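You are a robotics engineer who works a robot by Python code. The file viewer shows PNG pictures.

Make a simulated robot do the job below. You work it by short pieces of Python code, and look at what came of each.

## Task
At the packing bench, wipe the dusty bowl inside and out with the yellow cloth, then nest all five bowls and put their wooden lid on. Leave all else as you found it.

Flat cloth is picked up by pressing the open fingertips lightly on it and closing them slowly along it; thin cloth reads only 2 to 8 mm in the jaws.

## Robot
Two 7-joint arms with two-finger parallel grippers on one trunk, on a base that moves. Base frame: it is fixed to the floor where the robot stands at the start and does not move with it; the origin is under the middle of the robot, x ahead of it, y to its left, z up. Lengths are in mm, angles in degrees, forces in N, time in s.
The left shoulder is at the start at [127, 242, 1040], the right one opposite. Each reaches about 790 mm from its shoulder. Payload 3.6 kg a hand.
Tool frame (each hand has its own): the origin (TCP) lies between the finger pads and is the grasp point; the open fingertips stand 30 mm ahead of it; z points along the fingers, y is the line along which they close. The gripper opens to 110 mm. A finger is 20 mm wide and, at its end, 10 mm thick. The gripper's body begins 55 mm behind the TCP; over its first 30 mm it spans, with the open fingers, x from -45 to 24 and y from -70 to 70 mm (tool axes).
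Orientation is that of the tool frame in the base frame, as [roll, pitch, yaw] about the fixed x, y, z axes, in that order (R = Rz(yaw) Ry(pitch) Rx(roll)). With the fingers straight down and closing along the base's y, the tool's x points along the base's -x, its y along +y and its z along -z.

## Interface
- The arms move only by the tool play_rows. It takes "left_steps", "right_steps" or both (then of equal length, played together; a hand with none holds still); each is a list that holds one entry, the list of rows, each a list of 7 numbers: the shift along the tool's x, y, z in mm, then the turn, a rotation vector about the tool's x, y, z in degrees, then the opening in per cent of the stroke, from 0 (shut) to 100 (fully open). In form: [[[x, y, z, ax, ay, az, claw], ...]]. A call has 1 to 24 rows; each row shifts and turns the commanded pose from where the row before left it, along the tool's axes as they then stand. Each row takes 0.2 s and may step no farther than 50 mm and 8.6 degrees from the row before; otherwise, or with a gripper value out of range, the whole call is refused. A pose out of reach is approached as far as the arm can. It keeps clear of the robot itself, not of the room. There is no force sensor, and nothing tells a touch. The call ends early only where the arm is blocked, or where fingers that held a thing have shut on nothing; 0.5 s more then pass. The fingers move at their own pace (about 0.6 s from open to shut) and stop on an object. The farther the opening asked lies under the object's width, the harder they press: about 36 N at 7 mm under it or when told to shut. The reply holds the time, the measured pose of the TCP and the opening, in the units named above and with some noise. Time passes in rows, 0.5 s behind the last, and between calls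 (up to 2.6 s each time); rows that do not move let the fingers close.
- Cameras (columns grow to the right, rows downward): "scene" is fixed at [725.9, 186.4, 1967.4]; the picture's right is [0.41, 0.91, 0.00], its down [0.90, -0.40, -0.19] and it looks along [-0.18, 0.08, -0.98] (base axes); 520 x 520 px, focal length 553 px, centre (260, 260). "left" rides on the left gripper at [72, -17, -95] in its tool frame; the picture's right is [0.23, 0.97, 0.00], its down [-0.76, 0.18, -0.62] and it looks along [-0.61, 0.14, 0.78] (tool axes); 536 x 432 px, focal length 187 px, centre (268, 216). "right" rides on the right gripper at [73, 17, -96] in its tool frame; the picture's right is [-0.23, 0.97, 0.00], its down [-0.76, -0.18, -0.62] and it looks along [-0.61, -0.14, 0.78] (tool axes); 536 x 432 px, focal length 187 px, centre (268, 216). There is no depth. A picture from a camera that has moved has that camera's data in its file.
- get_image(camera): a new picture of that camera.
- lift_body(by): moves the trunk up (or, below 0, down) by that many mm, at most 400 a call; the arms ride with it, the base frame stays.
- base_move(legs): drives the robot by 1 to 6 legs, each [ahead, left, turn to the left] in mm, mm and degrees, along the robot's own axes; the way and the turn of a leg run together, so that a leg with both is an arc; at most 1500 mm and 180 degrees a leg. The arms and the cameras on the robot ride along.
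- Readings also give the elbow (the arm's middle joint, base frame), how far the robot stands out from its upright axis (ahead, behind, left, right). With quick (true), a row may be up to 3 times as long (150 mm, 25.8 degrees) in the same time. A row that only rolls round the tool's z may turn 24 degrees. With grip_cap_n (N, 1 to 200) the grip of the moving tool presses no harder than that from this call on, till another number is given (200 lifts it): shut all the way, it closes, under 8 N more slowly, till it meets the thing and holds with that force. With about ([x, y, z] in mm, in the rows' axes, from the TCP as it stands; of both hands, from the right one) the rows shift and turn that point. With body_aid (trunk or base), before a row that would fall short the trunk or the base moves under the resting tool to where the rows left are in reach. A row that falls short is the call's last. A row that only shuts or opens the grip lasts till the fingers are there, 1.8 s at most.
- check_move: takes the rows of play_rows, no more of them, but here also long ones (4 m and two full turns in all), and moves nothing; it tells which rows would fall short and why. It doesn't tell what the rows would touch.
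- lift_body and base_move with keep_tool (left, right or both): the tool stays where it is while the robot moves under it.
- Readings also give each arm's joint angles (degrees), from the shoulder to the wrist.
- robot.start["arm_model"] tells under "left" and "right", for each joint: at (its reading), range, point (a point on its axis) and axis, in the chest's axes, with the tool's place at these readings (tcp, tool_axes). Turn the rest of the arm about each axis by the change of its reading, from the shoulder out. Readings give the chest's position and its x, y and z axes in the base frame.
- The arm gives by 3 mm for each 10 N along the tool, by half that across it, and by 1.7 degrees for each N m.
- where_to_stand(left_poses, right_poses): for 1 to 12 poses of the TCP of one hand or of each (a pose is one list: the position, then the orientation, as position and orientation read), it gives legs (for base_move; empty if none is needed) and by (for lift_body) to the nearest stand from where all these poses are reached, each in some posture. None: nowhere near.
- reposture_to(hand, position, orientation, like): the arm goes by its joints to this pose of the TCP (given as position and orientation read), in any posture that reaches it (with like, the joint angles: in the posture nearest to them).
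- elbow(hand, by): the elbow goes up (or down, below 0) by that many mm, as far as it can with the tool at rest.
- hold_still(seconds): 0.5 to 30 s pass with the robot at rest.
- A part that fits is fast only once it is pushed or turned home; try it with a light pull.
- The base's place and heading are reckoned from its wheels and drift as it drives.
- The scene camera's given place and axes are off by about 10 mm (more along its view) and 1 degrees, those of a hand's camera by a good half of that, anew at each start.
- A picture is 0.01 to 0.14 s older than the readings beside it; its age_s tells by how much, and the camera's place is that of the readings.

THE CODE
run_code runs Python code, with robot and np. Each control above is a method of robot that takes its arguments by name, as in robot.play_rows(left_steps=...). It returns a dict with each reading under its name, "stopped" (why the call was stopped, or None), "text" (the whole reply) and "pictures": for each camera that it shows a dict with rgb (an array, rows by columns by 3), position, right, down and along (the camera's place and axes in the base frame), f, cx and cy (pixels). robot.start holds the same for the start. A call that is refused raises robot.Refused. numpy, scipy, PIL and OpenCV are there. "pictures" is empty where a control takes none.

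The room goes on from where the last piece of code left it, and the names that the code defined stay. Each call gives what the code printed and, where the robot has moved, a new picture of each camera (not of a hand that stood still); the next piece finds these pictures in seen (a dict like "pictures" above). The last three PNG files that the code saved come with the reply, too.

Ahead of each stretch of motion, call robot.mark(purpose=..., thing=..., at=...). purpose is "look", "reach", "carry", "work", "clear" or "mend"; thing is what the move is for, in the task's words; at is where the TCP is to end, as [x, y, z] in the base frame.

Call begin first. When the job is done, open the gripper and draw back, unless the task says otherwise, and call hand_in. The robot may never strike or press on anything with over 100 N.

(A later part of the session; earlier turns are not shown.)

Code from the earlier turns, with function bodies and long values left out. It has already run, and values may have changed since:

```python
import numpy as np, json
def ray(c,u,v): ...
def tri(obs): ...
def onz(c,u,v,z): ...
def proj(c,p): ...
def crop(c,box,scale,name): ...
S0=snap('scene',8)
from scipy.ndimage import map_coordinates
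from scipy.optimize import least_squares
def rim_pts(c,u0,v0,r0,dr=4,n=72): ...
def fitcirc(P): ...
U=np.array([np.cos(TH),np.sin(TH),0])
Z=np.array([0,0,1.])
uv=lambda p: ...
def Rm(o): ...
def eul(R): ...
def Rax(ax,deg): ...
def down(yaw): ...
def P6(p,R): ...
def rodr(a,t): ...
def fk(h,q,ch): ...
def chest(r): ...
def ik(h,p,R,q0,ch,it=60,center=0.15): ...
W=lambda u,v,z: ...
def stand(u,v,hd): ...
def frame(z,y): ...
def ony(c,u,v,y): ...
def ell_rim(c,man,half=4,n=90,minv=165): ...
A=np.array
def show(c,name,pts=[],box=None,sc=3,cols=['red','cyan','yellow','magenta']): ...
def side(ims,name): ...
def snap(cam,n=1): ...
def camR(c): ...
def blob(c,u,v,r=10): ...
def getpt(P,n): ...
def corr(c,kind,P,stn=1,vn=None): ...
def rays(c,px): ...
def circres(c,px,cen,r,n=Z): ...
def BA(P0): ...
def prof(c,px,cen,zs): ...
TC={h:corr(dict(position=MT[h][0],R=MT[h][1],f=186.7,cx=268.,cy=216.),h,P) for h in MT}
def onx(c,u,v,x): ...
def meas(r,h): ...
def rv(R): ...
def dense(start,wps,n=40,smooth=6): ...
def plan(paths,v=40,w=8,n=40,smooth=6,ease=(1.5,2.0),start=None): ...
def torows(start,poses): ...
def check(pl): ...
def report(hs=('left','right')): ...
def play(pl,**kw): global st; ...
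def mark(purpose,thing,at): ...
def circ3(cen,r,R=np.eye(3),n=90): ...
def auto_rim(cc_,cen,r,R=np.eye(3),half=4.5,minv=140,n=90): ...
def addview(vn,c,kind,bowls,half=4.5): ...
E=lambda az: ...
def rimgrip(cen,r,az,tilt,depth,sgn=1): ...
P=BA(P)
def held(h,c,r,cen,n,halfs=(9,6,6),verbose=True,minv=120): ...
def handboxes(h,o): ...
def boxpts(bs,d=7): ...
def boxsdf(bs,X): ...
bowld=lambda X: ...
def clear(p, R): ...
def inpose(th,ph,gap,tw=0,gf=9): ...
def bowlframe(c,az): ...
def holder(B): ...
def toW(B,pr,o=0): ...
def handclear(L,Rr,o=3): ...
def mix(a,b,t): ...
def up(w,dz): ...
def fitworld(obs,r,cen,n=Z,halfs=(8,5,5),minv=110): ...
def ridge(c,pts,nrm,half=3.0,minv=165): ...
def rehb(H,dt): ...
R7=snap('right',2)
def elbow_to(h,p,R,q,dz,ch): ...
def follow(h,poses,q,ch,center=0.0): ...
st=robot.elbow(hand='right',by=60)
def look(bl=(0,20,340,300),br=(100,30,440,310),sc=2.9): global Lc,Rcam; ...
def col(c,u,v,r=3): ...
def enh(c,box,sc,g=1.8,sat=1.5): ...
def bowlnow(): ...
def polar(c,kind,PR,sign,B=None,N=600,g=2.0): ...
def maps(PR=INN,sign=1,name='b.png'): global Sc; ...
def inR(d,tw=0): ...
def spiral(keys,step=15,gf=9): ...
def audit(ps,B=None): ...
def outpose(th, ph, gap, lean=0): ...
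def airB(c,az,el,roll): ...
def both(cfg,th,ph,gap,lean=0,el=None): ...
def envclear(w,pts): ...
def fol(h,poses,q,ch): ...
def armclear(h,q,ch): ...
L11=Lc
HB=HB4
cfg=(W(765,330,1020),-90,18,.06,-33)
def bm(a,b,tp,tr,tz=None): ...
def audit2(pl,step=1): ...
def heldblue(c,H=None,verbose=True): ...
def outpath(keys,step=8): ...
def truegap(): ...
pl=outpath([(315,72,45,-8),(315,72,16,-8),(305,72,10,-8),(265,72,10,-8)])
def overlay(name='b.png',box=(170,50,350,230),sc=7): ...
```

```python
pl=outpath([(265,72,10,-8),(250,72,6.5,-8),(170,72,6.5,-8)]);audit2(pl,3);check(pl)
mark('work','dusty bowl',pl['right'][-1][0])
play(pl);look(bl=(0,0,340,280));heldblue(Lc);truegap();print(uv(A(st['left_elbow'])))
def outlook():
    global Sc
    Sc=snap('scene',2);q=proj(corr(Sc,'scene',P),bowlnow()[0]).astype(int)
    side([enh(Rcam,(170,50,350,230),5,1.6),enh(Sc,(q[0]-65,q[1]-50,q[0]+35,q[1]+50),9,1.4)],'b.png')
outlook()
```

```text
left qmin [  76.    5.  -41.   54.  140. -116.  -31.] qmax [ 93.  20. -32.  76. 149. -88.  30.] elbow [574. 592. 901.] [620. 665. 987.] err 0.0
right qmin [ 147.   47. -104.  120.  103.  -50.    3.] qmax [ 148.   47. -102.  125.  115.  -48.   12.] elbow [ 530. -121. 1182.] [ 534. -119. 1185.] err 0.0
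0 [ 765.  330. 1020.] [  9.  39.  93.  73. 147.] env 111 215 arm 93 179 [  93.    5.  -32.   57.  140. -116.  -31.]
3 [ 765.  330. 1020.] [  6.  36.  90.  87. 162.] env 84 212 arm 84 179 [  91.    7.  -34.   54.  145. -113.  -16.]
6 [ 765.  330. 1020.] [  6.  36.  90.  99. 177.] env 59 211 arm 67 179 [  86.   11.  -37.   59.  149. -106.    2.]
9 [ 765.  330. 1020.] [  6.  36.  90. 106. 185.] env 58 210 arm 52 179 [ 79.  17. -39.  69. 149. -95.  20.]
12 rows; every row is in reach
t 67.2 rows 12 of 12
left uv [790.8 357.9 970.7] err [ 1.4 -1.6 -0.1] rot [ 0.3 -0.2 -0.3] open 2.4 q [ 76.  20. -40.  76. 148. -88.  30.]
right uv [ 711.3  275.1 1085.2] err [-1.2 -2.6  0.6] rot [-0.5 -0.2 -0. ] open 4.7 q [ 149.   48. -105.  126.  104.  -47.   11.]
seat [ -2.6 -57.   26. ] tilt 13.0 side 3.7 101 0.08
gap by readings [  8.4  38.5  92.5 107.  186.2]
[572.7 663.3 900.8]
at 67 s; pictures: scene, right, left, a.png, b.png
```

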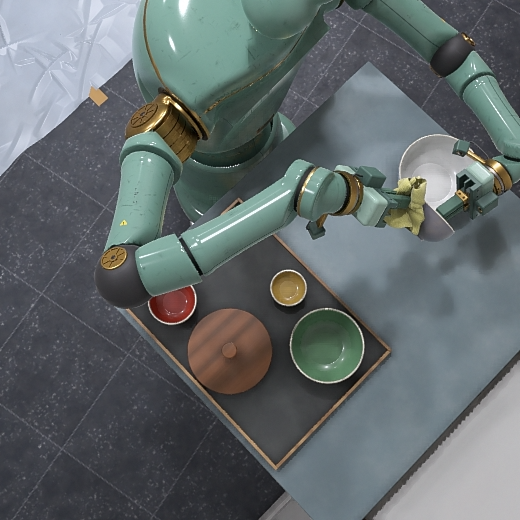

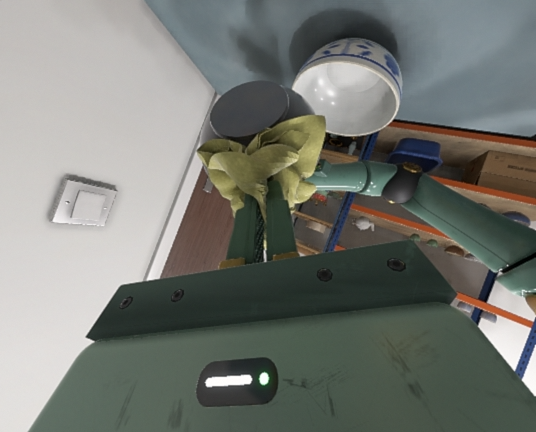

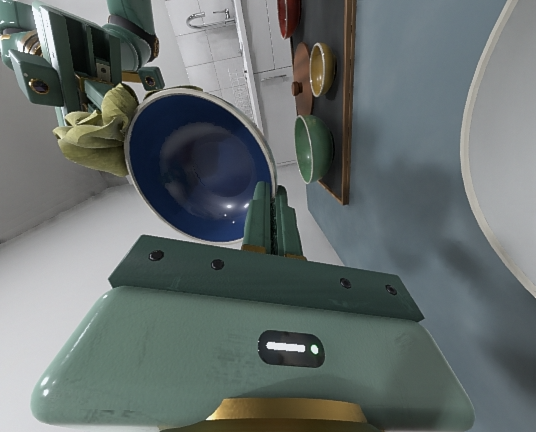

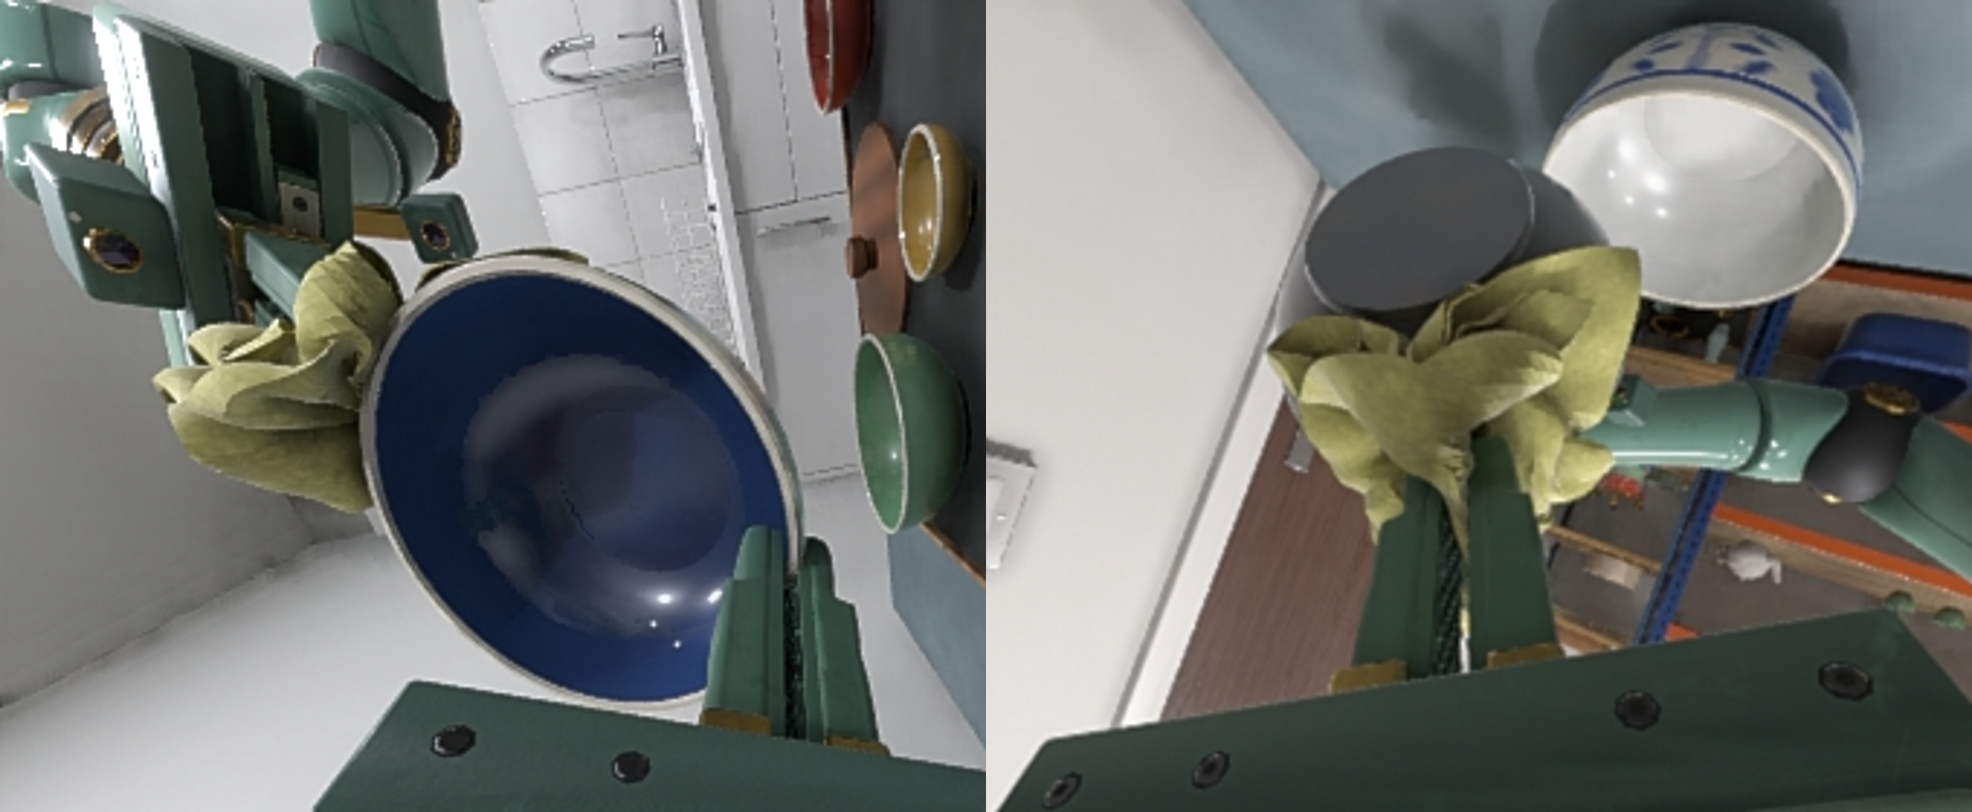

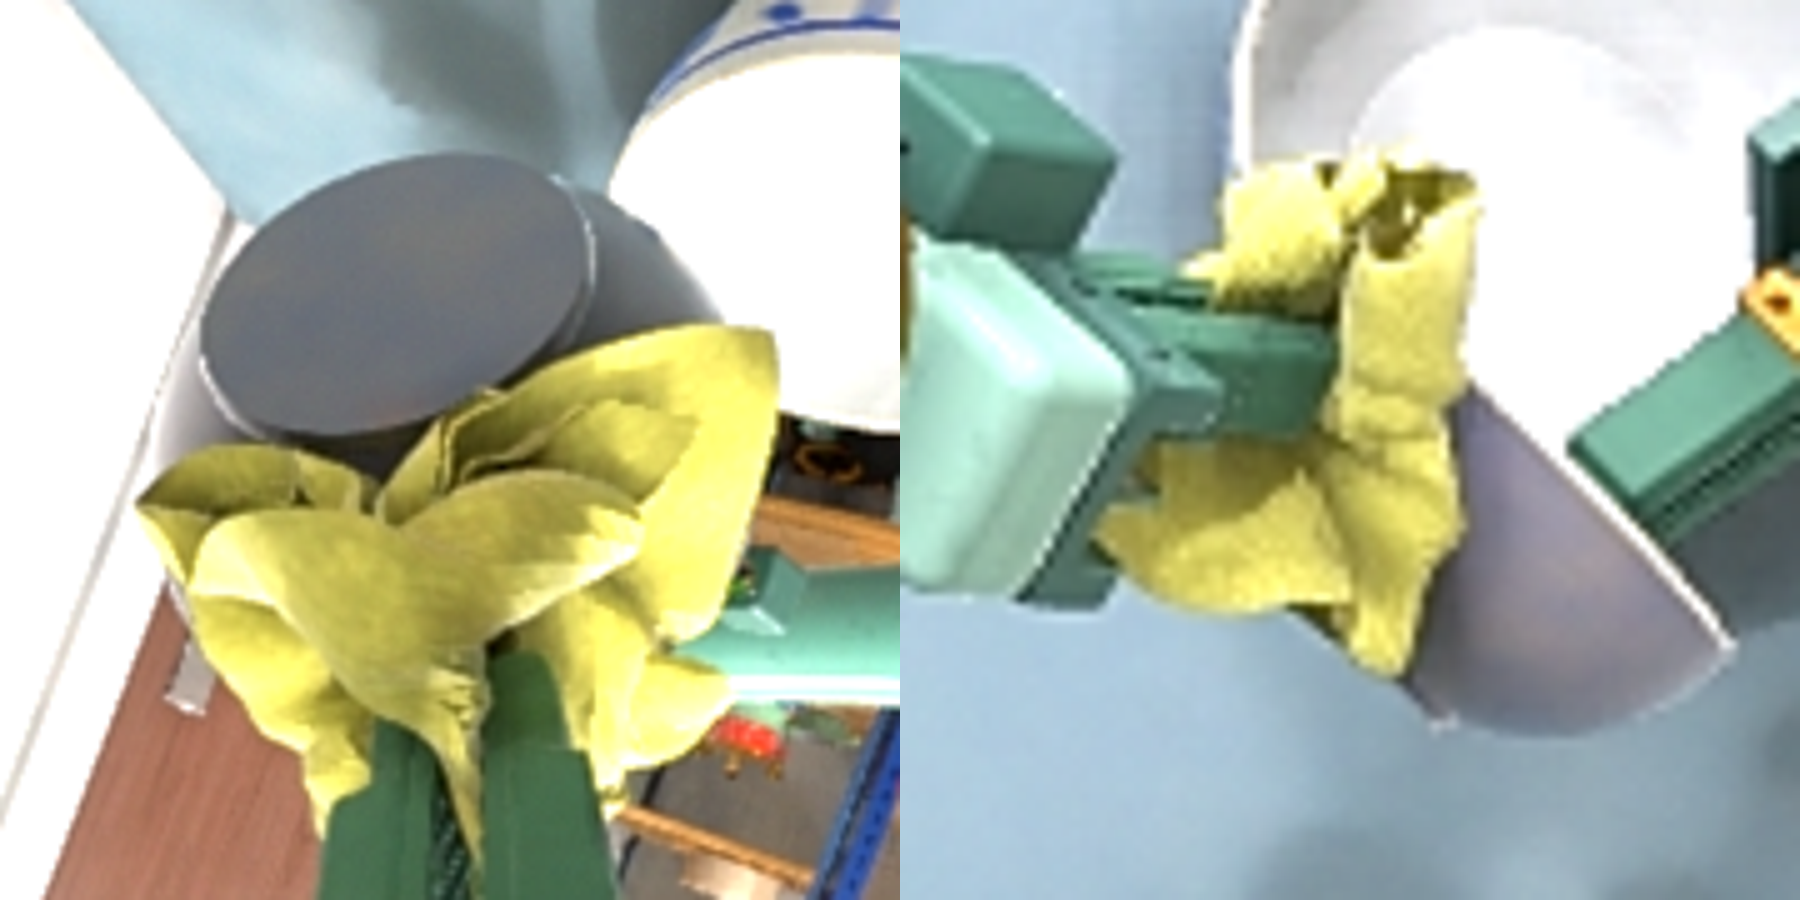

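```python
pl=outpath([(170,72,6.5,-8),(160,72,4.5,-8),(42,72,4.5,-8)]);audit2(pl,3);check(pl)
mark('work','dusty bowl',pl['right'][-1][0])
play(pl);look(bl=(0,0,340,280));heldblue(Lc);truegap();print(uv(A(st['left_elbow'])));outlook()
```

```text
left qmin [ 70.  21. -87.  78. 118. -85.  33.] qmax [111.  47. -41. 120. 148. -22. 170.] elbow [526. 671. 886.] [ 570.  783. 1057.] err 0.0
right qmin [ 149.   47. -106.  125.   84.  -48.   12.] qmax [ 149.   47. -105.  132.  102.  -46.   28.] elbow [ 528. -121. 1189.] [ 529. -120. 1190.] err 0.0
0 [ 765.  330. 1020.] [  5.  35.  89. 103. 181.] env 45 208 arm 36 179 [ 75.  21. -41.  78. 148. -85.  33.]
3 [ 765.  330. 1020.] [  4.  34.  88.  91. 168.] env 43 206 arm 25 179 [ 71.  28. -44.  91. 144. -70.  53.]
6 [ 765.  330. 1020.] [  4.  34.  88.  77. 150.] env 45 205 arm 36 179 [ 71.  36. -50. 103. 139. -53.  76.]
9 [ 765.  330. 1020.] [  4.  35.  89.  59. 131.] env 67 204 arm 73 179 [ 79.  43. -59. 113. 131. -38. 104.]
12 [ 765.  330. 1020.] [  5.  35.  89.  40. 107.] env 102 202 arm 123 179 [ 95.  47. -74. 119. 121. -26. 139.]
15 [ 765.  330. 1020.] [ 5. 35. 89. 22. 91.] env 131 200 arm 160 179 [111.  47. -87. 120. 118. -22. 170.]
16 rows; every row is in reach
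t 70.9 rows 16 of 16
left uv [ 703.1  340.8 1030.3] err [-1.   0.  -0.2] rot [-0.  -0.  -0.8] open 2.4 q [117.  46. -93. 120. 123. -18. 164.]
right uv [ 701.9  278.4 1076.5] err [-1.8 -3.   0.3] rot [-0.1 -0.2 -0.1] open 4.7 q [ 149.   48. -106.  133.   84.  -48.   27.]
seat [ -3.1 -57.2  26.2] tilt 13.3 side 3.8 95 0.07
gap by readings [ 7.8 37.8 91.8 23.6 93.9]
[ 535.3  780.7 1075.4]
at 71 s; pictures: scene, right, left, a.png, b.png
```

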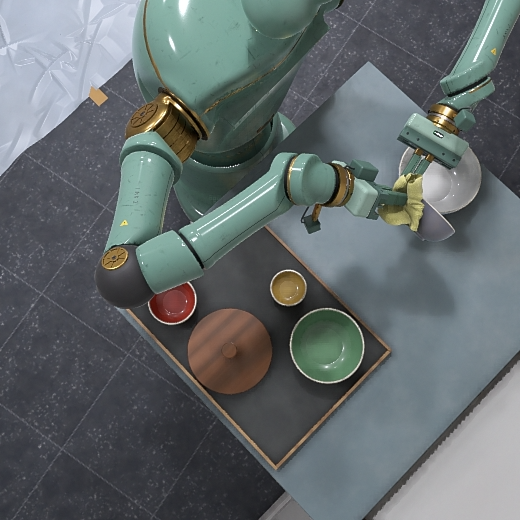

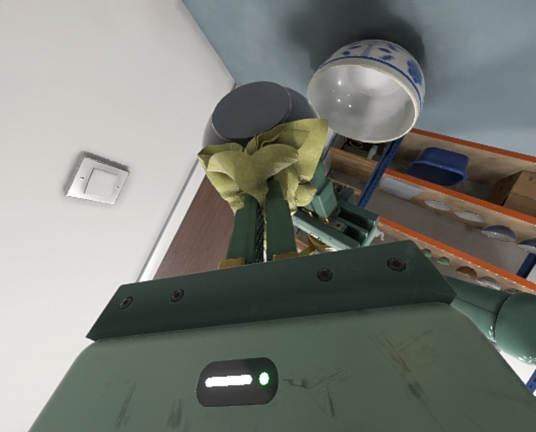

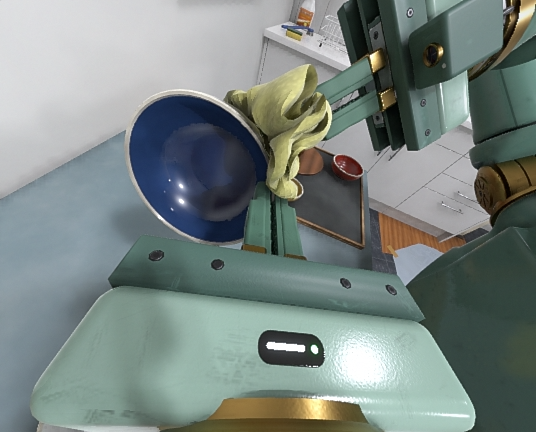

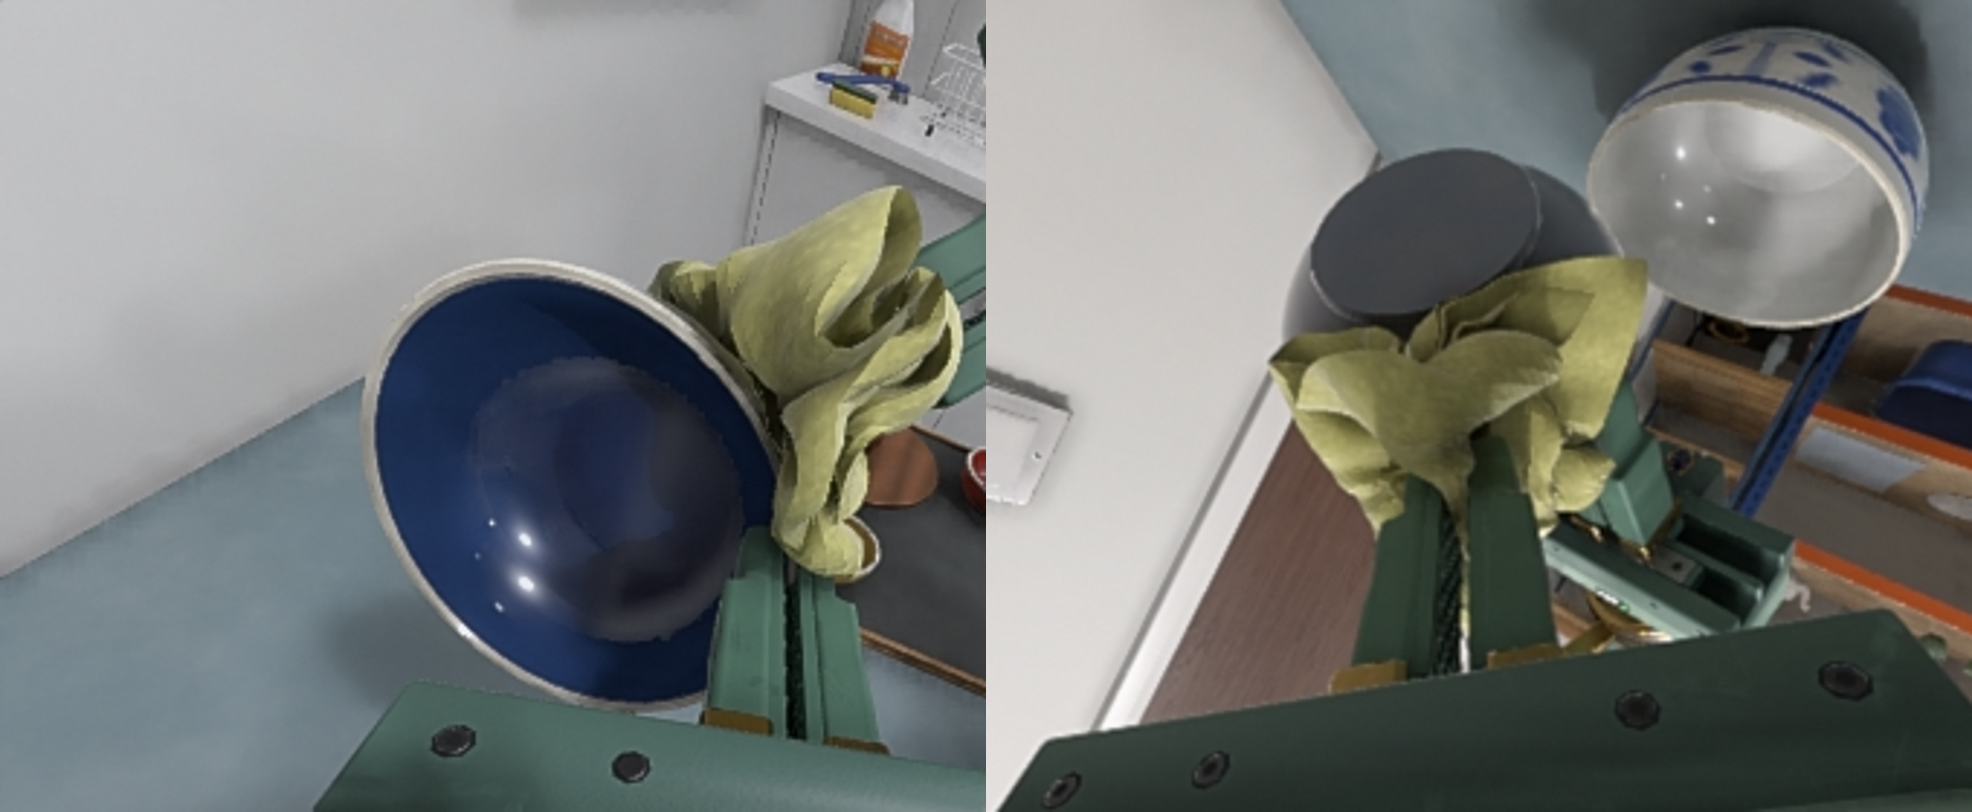

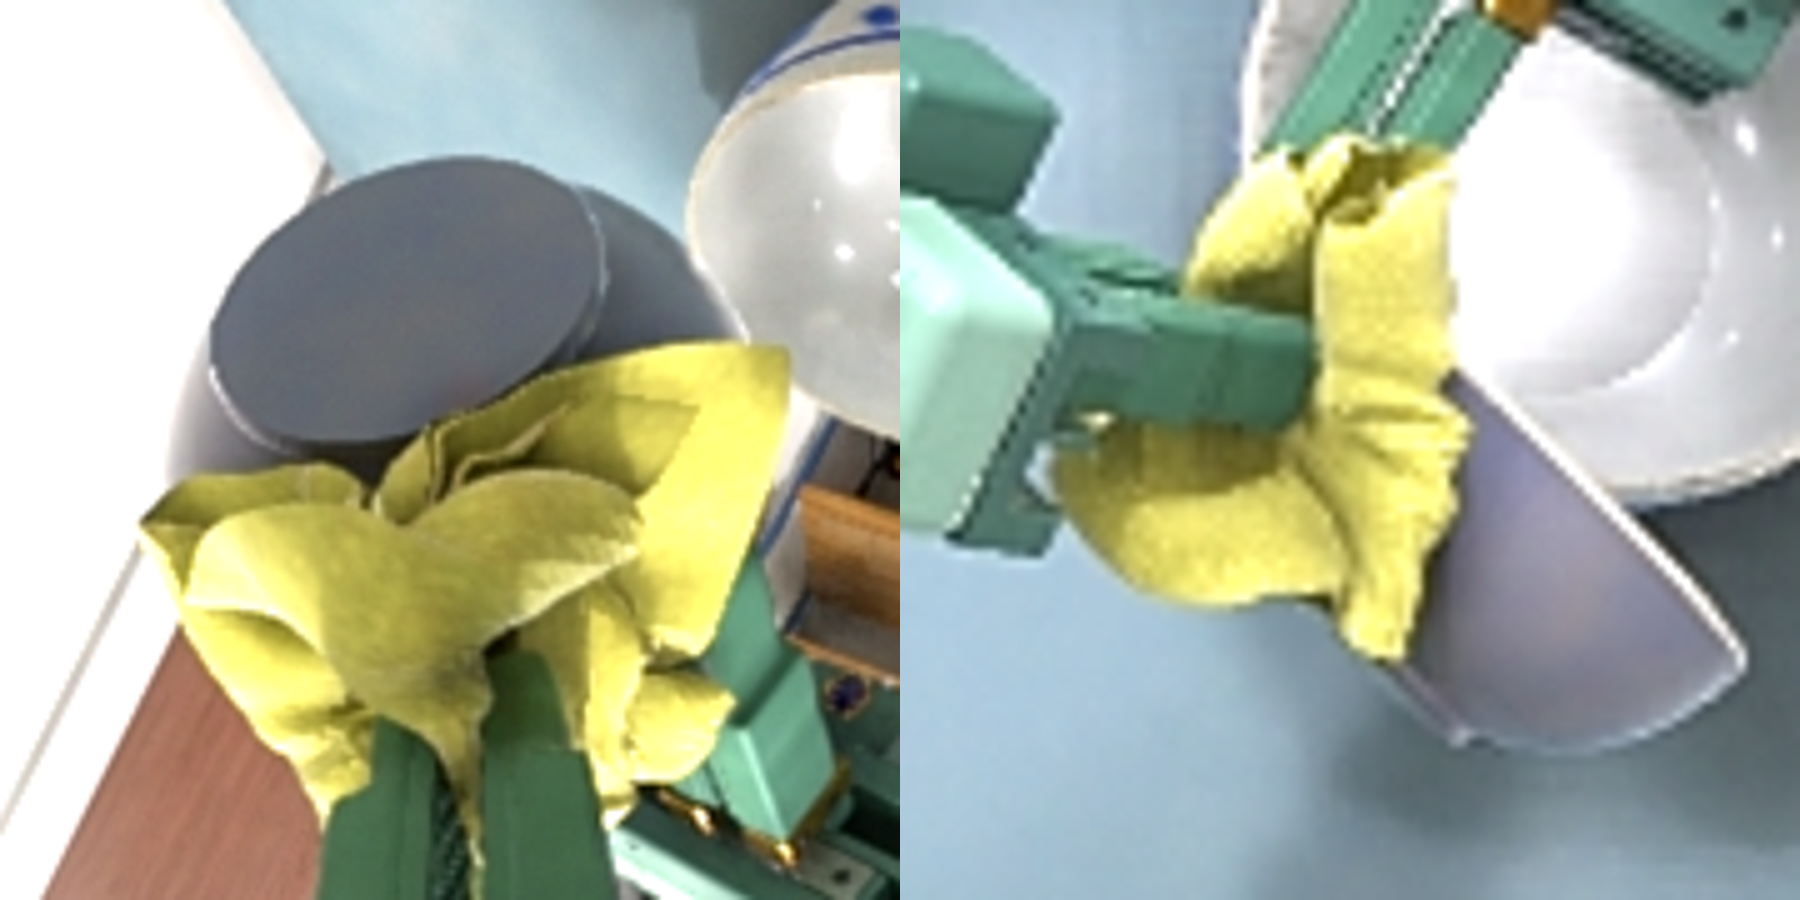

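```python
def dust():
    B=bowlnow();k=corr(Rcam,'right',P);q=proj(k,B[0]-B[1][:,2]*50.5).astype(int);c=col(Rcam,q[0],q[1]-3,12);print('foot',c.round(1),'B/R',round(c[2]/c[0],3))
    ks=corr(Sc,'scene',P);n=B[1][:,2];e=Z*1.0+U*.55;e-=n*(e@n);e/=np.linalg.norm(e)
    for r,z in((60,-14),(48,-35)):
        q=proj(ks,B[0]+n*z+e*r).astype(int);c=col(Sc,q[0],q[1],3);print('wall',z,c.round(1),'B/R',round(c[2]/c[0],3))
dust();c=col(S0,455,300,12);print('start inside',c,c[2]/c[0]);c=col(R7,262,98,4);print('start outside',c,c[2]/c[0])
pl=outpath([(42,72,4.5,-8),(48,62,4,-3),(65,48,3,6),(215,45,3,8)]);audit2(pl,3);check(pl)
mark('work','dusty bowl',pl['right'][-1][0])
play(pl);look(bl=(0,0,340,280));heldblue(Lc);truegap();print(uv(A(st['left_elbow'])));outlook();dust()
```

```text
foot [64.5 67.5 71.5] B/R 1.109
wall -14 [107.5 105.  111. ] B/R 1.033
wall -35 [75. 76. 81.] B/R 1.08
start inside [102.25   99.375 105.25 ] 1.0293398533007334
start outside [75.  76.5 79.5] 1.06
left qmin [  71.   10.  -91.   58.  123. -108.   -3.] qmax [114.  47. -37. 120. 150. -19. 160.] elbow [526. 616. 889.] [ 609.  784. 1064.] err 0.0
right qmin [ 140.   50. -107.  125.   78.  -45.  -10.] qmax [ 146.   56. -105.  133.  107.  -31.   24.] elbow [ 520. -154. 1141.] [ 528. -132. 1174.] err 0.0
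0 [ 765.  330. 1020.] [ 4. 34. 88. 25. 93.] env 127 190 arm 155 179 [114.  47. -91. 120. 123. -19. 160.]
3 [ 765.  330. 1020.] [  3.  33.  87.  43. 110.] env 94 159 arm 114 179 [ 93.  47. -74. 118. 126. -26. 127.]
6 [ 765.  330. 1020.] [  3.  33.  87.  60. 133.] env 59 159 arm 66 179 [ 77.  42. -58. 110. 135. -41.  93.]
9 [ 765.  330. 1020.] [  3.  33.  87.  74. 150.] env 42 159 arm 34 179 [ 71.  34. -49.  99. 142. -58.  67.]
12 [ 765.  330. 1020.] [  3.  33.  87.  86. 164.] env 44 160 arm 30 179 [ 72.  26. -44.  87. 147. -75.  45.]
15 [ 765.  330. 1020.] [  3.  33.  87.  93. 174.] env 50 160 arm 46 179 [ 77.  19. -41.  74. 149. -90.  26.]
18 [ 765.  330. 1020.] [  3.  33.  87.  88. 169.] env 57 160 arm 62 179 [  84.   13.  -38.   62.  149. -103.    7.]
21 rows; every row is in reach
t 75.6 rows 21 of 21
left uv [821.  350.4 998. ] err [-0.3  0.2 -2.6] rot [ 0.4 -0.2  0.1] open 2.4 q [  86.   10.  -36.   57.  148. -109.   -3.]
right uv [ 725.9  255.4 1063.3] err [-1.  -1.9  1.1] rot [-0.3  0.  -0.2] open 4.7 q [ 140.   56. -105.  125.  108.  -33.  -11.]
seat [ -3.  -57.1  26.4] tilt 12.8 side 4.0 102 0.07
gap by readings [  6.9  36.9  90.9  87.4 166.6]
[608.5 615.4 950.5]
foot [57.5 56.5 56.5] B/R 0.983
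wall -14 [ 96.5  98.5 113. ] B/R 1.171
wall -35 [54.  55.5 62. ] B/R 1.148
at 76 s; pictures: scene, right, left, a.png, b.png
```

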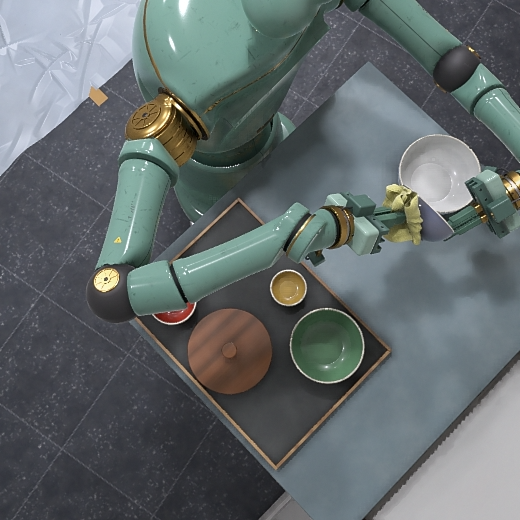

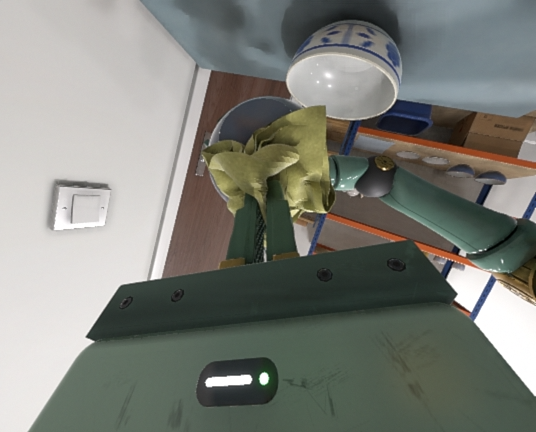

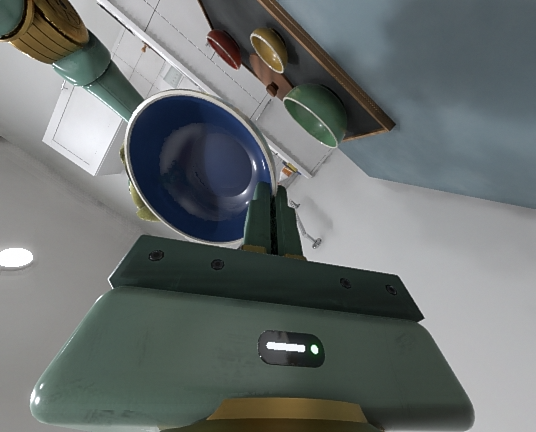

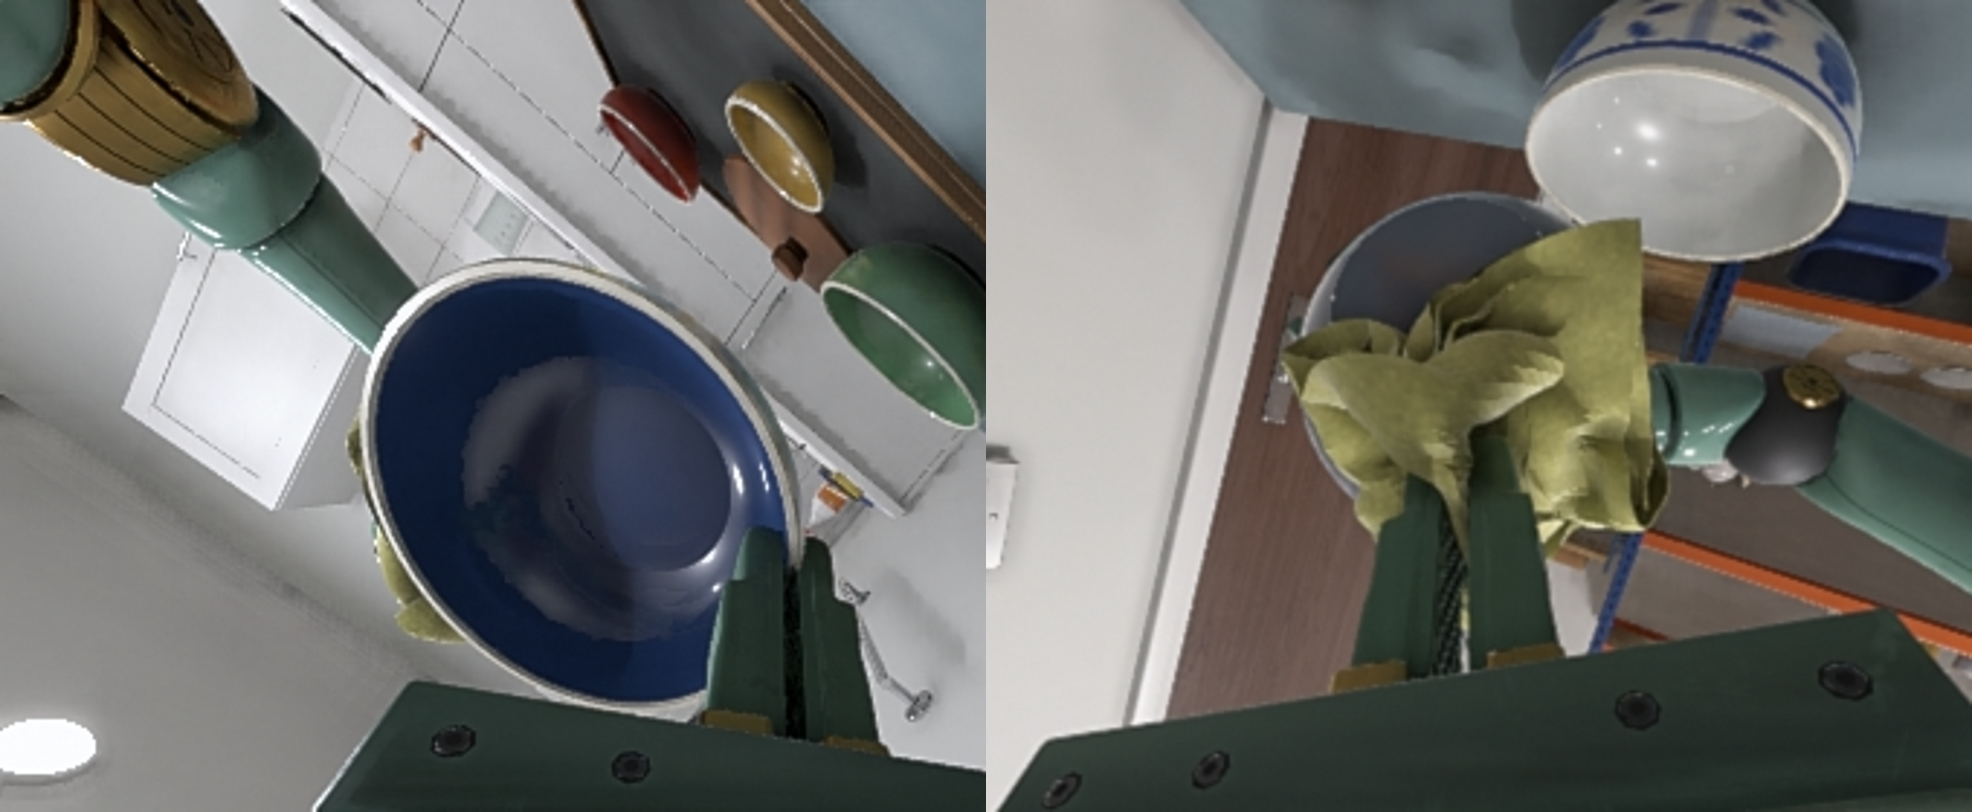

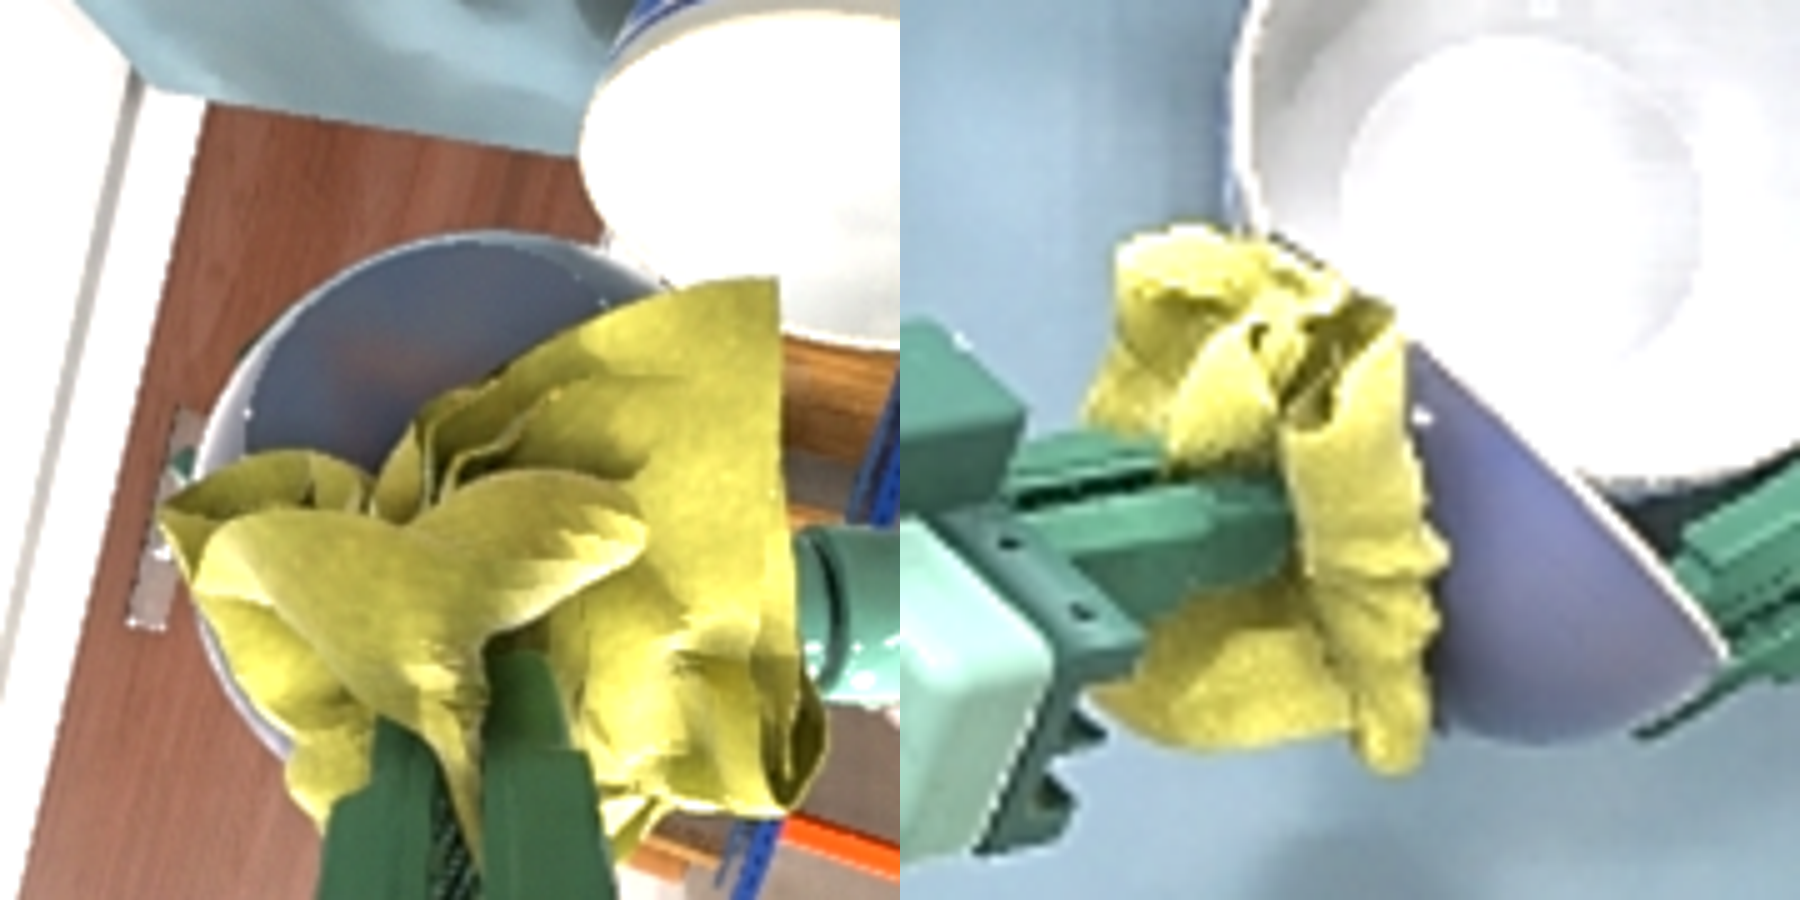

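```python
pl=outpath([(215,45,3,8),(305,45,3,8),(320,54,3,2),(314,66,3,-5),(250,68,3,-6)]);audit2(pl,3);check(pl)
mark('work','dusty bowl',pl['right'][-1][0])
play(pl);look(bl=(0,0,340,280));heldblue(Lc);truegap();print(uv(A(st['left_elbow'])));outlook();dust()
```

```text
left qmin [  88.    4.  -35.   54.  125. -119.  -63.] qmax [  93.    9.  -24.   80.  147. -110.   -6.] elbow [612. 585. 959.] [621. 610. 987.] err 0.0
right qmin [ 138.   47. -107.  118.  107.  -45.  -18.] qmax [ 149.   55. -102.  124.  121.  -33.   -0.] elbow [ 524. -153. 1138.] [ 534. -122. 1186.] err 0.0
0 [ 765.  330. 1020.] [  3.  33.  87.  82. 160.] env 67 160 arm 74 179 [  88.    9.  -35.   56.  147. -110.   -6.]
3 [ 765.  330. 1020.] [  3.  33.  87.  70. 146.] env 97 161 arm 89 179 [  92.    6.  -33.   55.  142. -115.  -23.]
6 [ 765.  330. 1020.] [  3.  33.  87.  56. 126.] env 130 162 arm 92 179 [  93.    5.  -29.   61.  136. -117.  -39.]
9 [ 765.  330. 1020.] [  3.  33.  87.  39. 104.] env 175 163 arm 84 179 [  91.    4.  -26.   72.  129. -118.  -53.]
12 [ 765.  330. 1020.] [ 3. 33. 87. 26. 92.] env 189 194 arm 74 179 [  89.    4.  -24.   80.  125. -119.  -62.]
15 [ 765.  330. 1020.] [  3.  33.  87.  45. 112.] env 160 203 arm 88 179 [  92.    4.  -27.   68.  131. -118.  -49.]
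18 [ 765.  330. 1020.] [  3.  33.  87.  64. 137.] env 117 204 arm 93 179 [  93.    5.  -31.   58.  138. -116.  -34.]
21 rows; every row is in reach
t 80.1 rows 21 of 21
left uv [ 824.6  340.3 1031.8] err [-1.2  0.5 -1.6] rot [ 0.2  0.  -0.1] open 2.4 q [  93.    6.  -34.   55.  142. -114.  -26.]
right uv [ 720.7  272.3 1084.4] err [-1.1 -2.5  1.4] rot [-0.2  0.  -0. ] open 4.7 q [ 149.   48. -107.  121.  114.  -44.   -1.]
seat [ -2.7 -57.   26.2] tilt 13.0 side 4.1 97 0.07
gap by readings [  7.1  37.1  91.1  76.7 151.5]
[617.4 599.2 984.8]
foot [47.5 59.5 76.5] B/R 1.611
wall -14 [ 69.  81. 111.] B/R 1.609
wall -35 [73.  73.  74.5] B/R 1.021
at 80 s; pictures: scene, right, left, a.png, b.png
```

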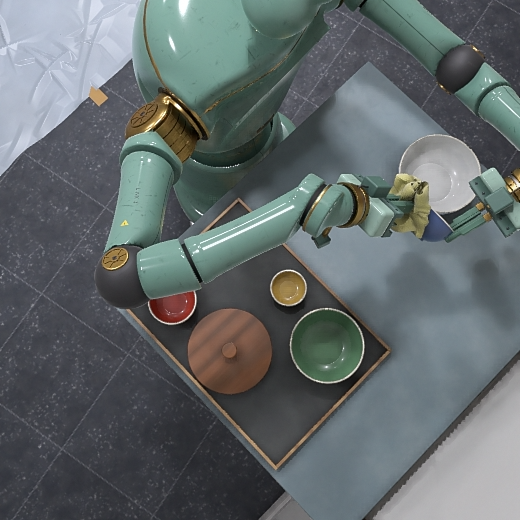

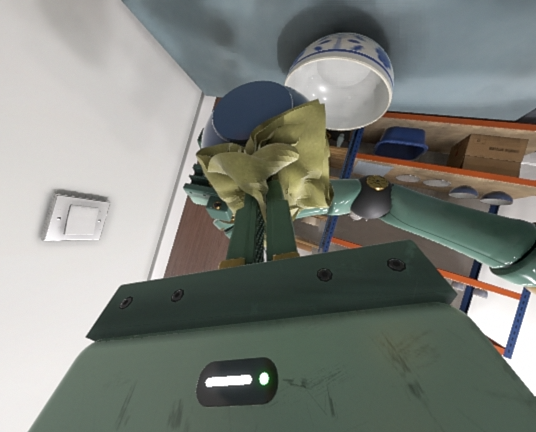

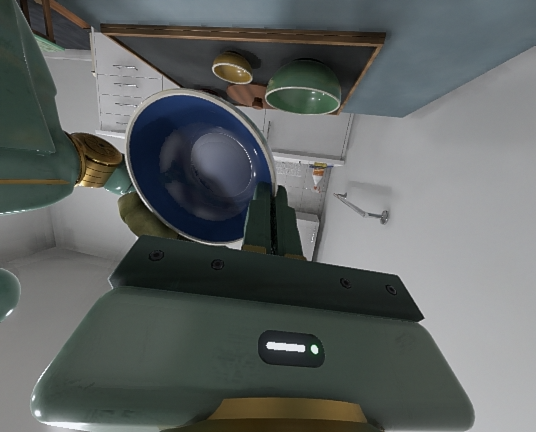

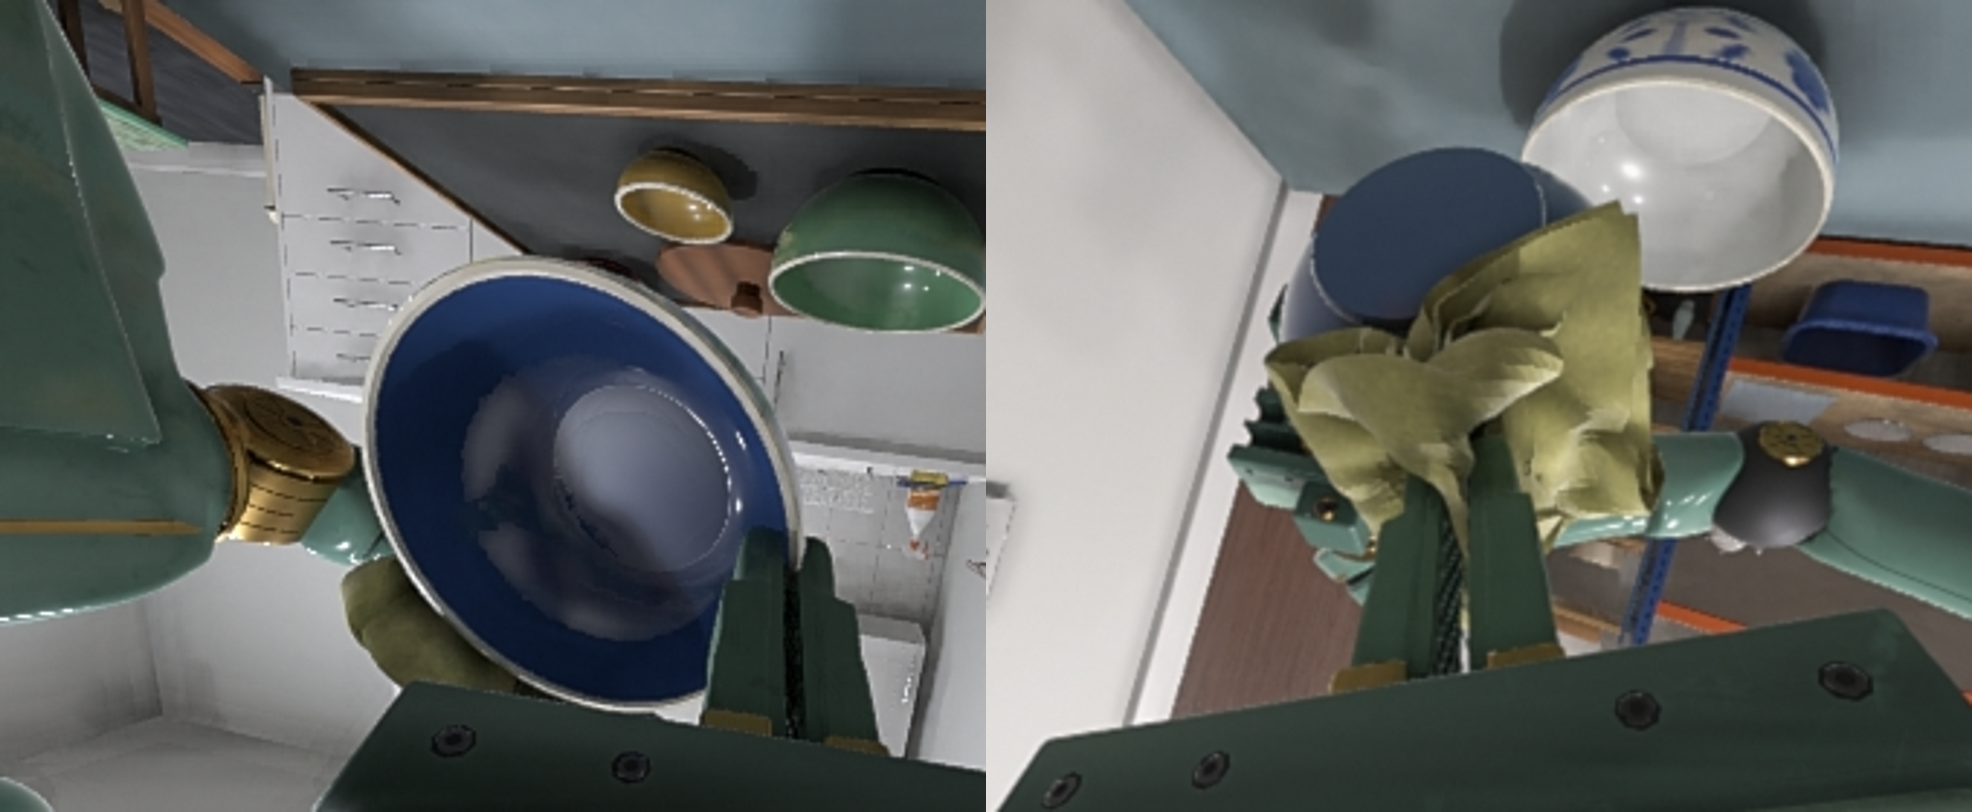

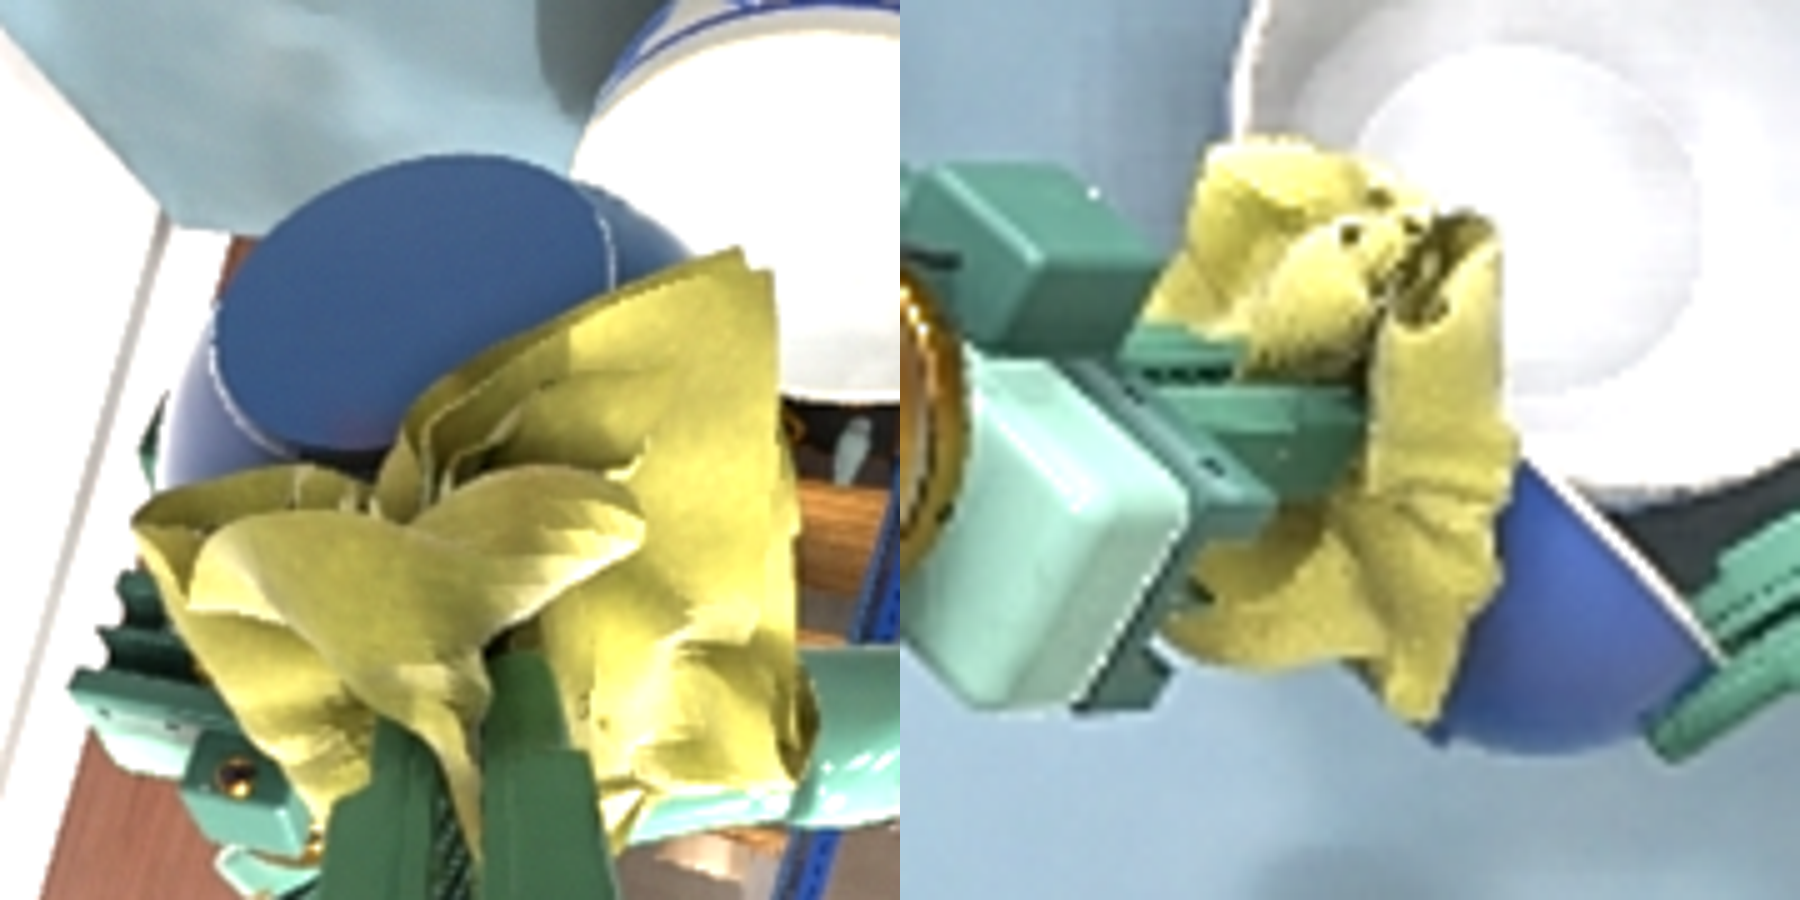

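```python
Sa,Ra_=Sc,Rcam
pl=outpath([(250,68,3,-6),(140,68,3,-6)]);audit2(pl,3);check(pl)
mark('work','dusty bowl',pl['right'][-1][0])
play(pl);look(bl=(0,0,340,280));heldblue(Lc);truegap();print(uv(A(st['left_elbow'])));outlook();dust()
```

```text
left qmin [  71.    7.  -45.   55.  144. -114.  -22.] qmax [ 92.  29. -34.  91. 150. -69.  52.] elbow [546. 598. 890.] [619. 707. 981.] err 0.0
right qmin [ 149.   47. -110.  121.   96.  -43.    0.] qmax [ 151.   48. -108.  127.  112.  -40.   13.] elbow [ 522. -124. 1188.] [ 528. -122. 1193.] err 0.0
0 [ 765.  330. 1020.] [  3.  33.  87.  77. 152.] env 95 204 arm 90 179 [  92.    7.  -34.   55.  144. -114.  -22.]
3 [ 765.  330. 1020.] [  3.  33.  87.  91. 168.] env 64 203 arm 74 179 [  88.   10.  -37.   57.  148. -108.   -5.]
6 [ 765.  330. 1020.] [  3.  33.  87. 100. 179.] env 57 202 arm 57 179 [ 81.  16. -40.  66. 150. -98.  14.]
9 [ 765.  330. 1020.] [  3.  33.  87.  98. 177.] env 45 201 arm 38 179 [ 75.  22. -42.  79. 149. -84.  33.]
12 [ 765.  330. 1020.] [  3.  33.  87.  89. 165.] env 43 200 arm 29 179 [ 71.  29. -45.  91. 145. -69.  52.]
13 rows; every row is in reach
t 83.2 rows 13 of 13
left uv [760.1 360.5 964.8] err [-0.1 -1.  -1.1] rot [ 0.1  0.2 -0.4] open 2.4 q [ 71.  28. -45.  91. 145. -69.  52.]
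right uv [ 712.6  275.4 1078.7] err [-1.1 -1.   0.8] rot [-0.3  0.4 -0.1] open 4.7 q [ 152.   48. -110.  127.   97.  -41.   12.]
seat [ -2.9 -57.   26. ] tilt 13.1 side 3.6 101 0.07
gap by readings [  4.6  34.6  88.6  90.5 167.1]
[547.1 708.6 886.8]
foot [47. 59. 76.] B/R 1.617
wall -14 [ 70.   82.5 115.5] B/R 1.65
wall -35 [45.5 54.5 75. ] B/R 1.648
at 83 s; pictures: scene, right, left, a.png, b.png
```

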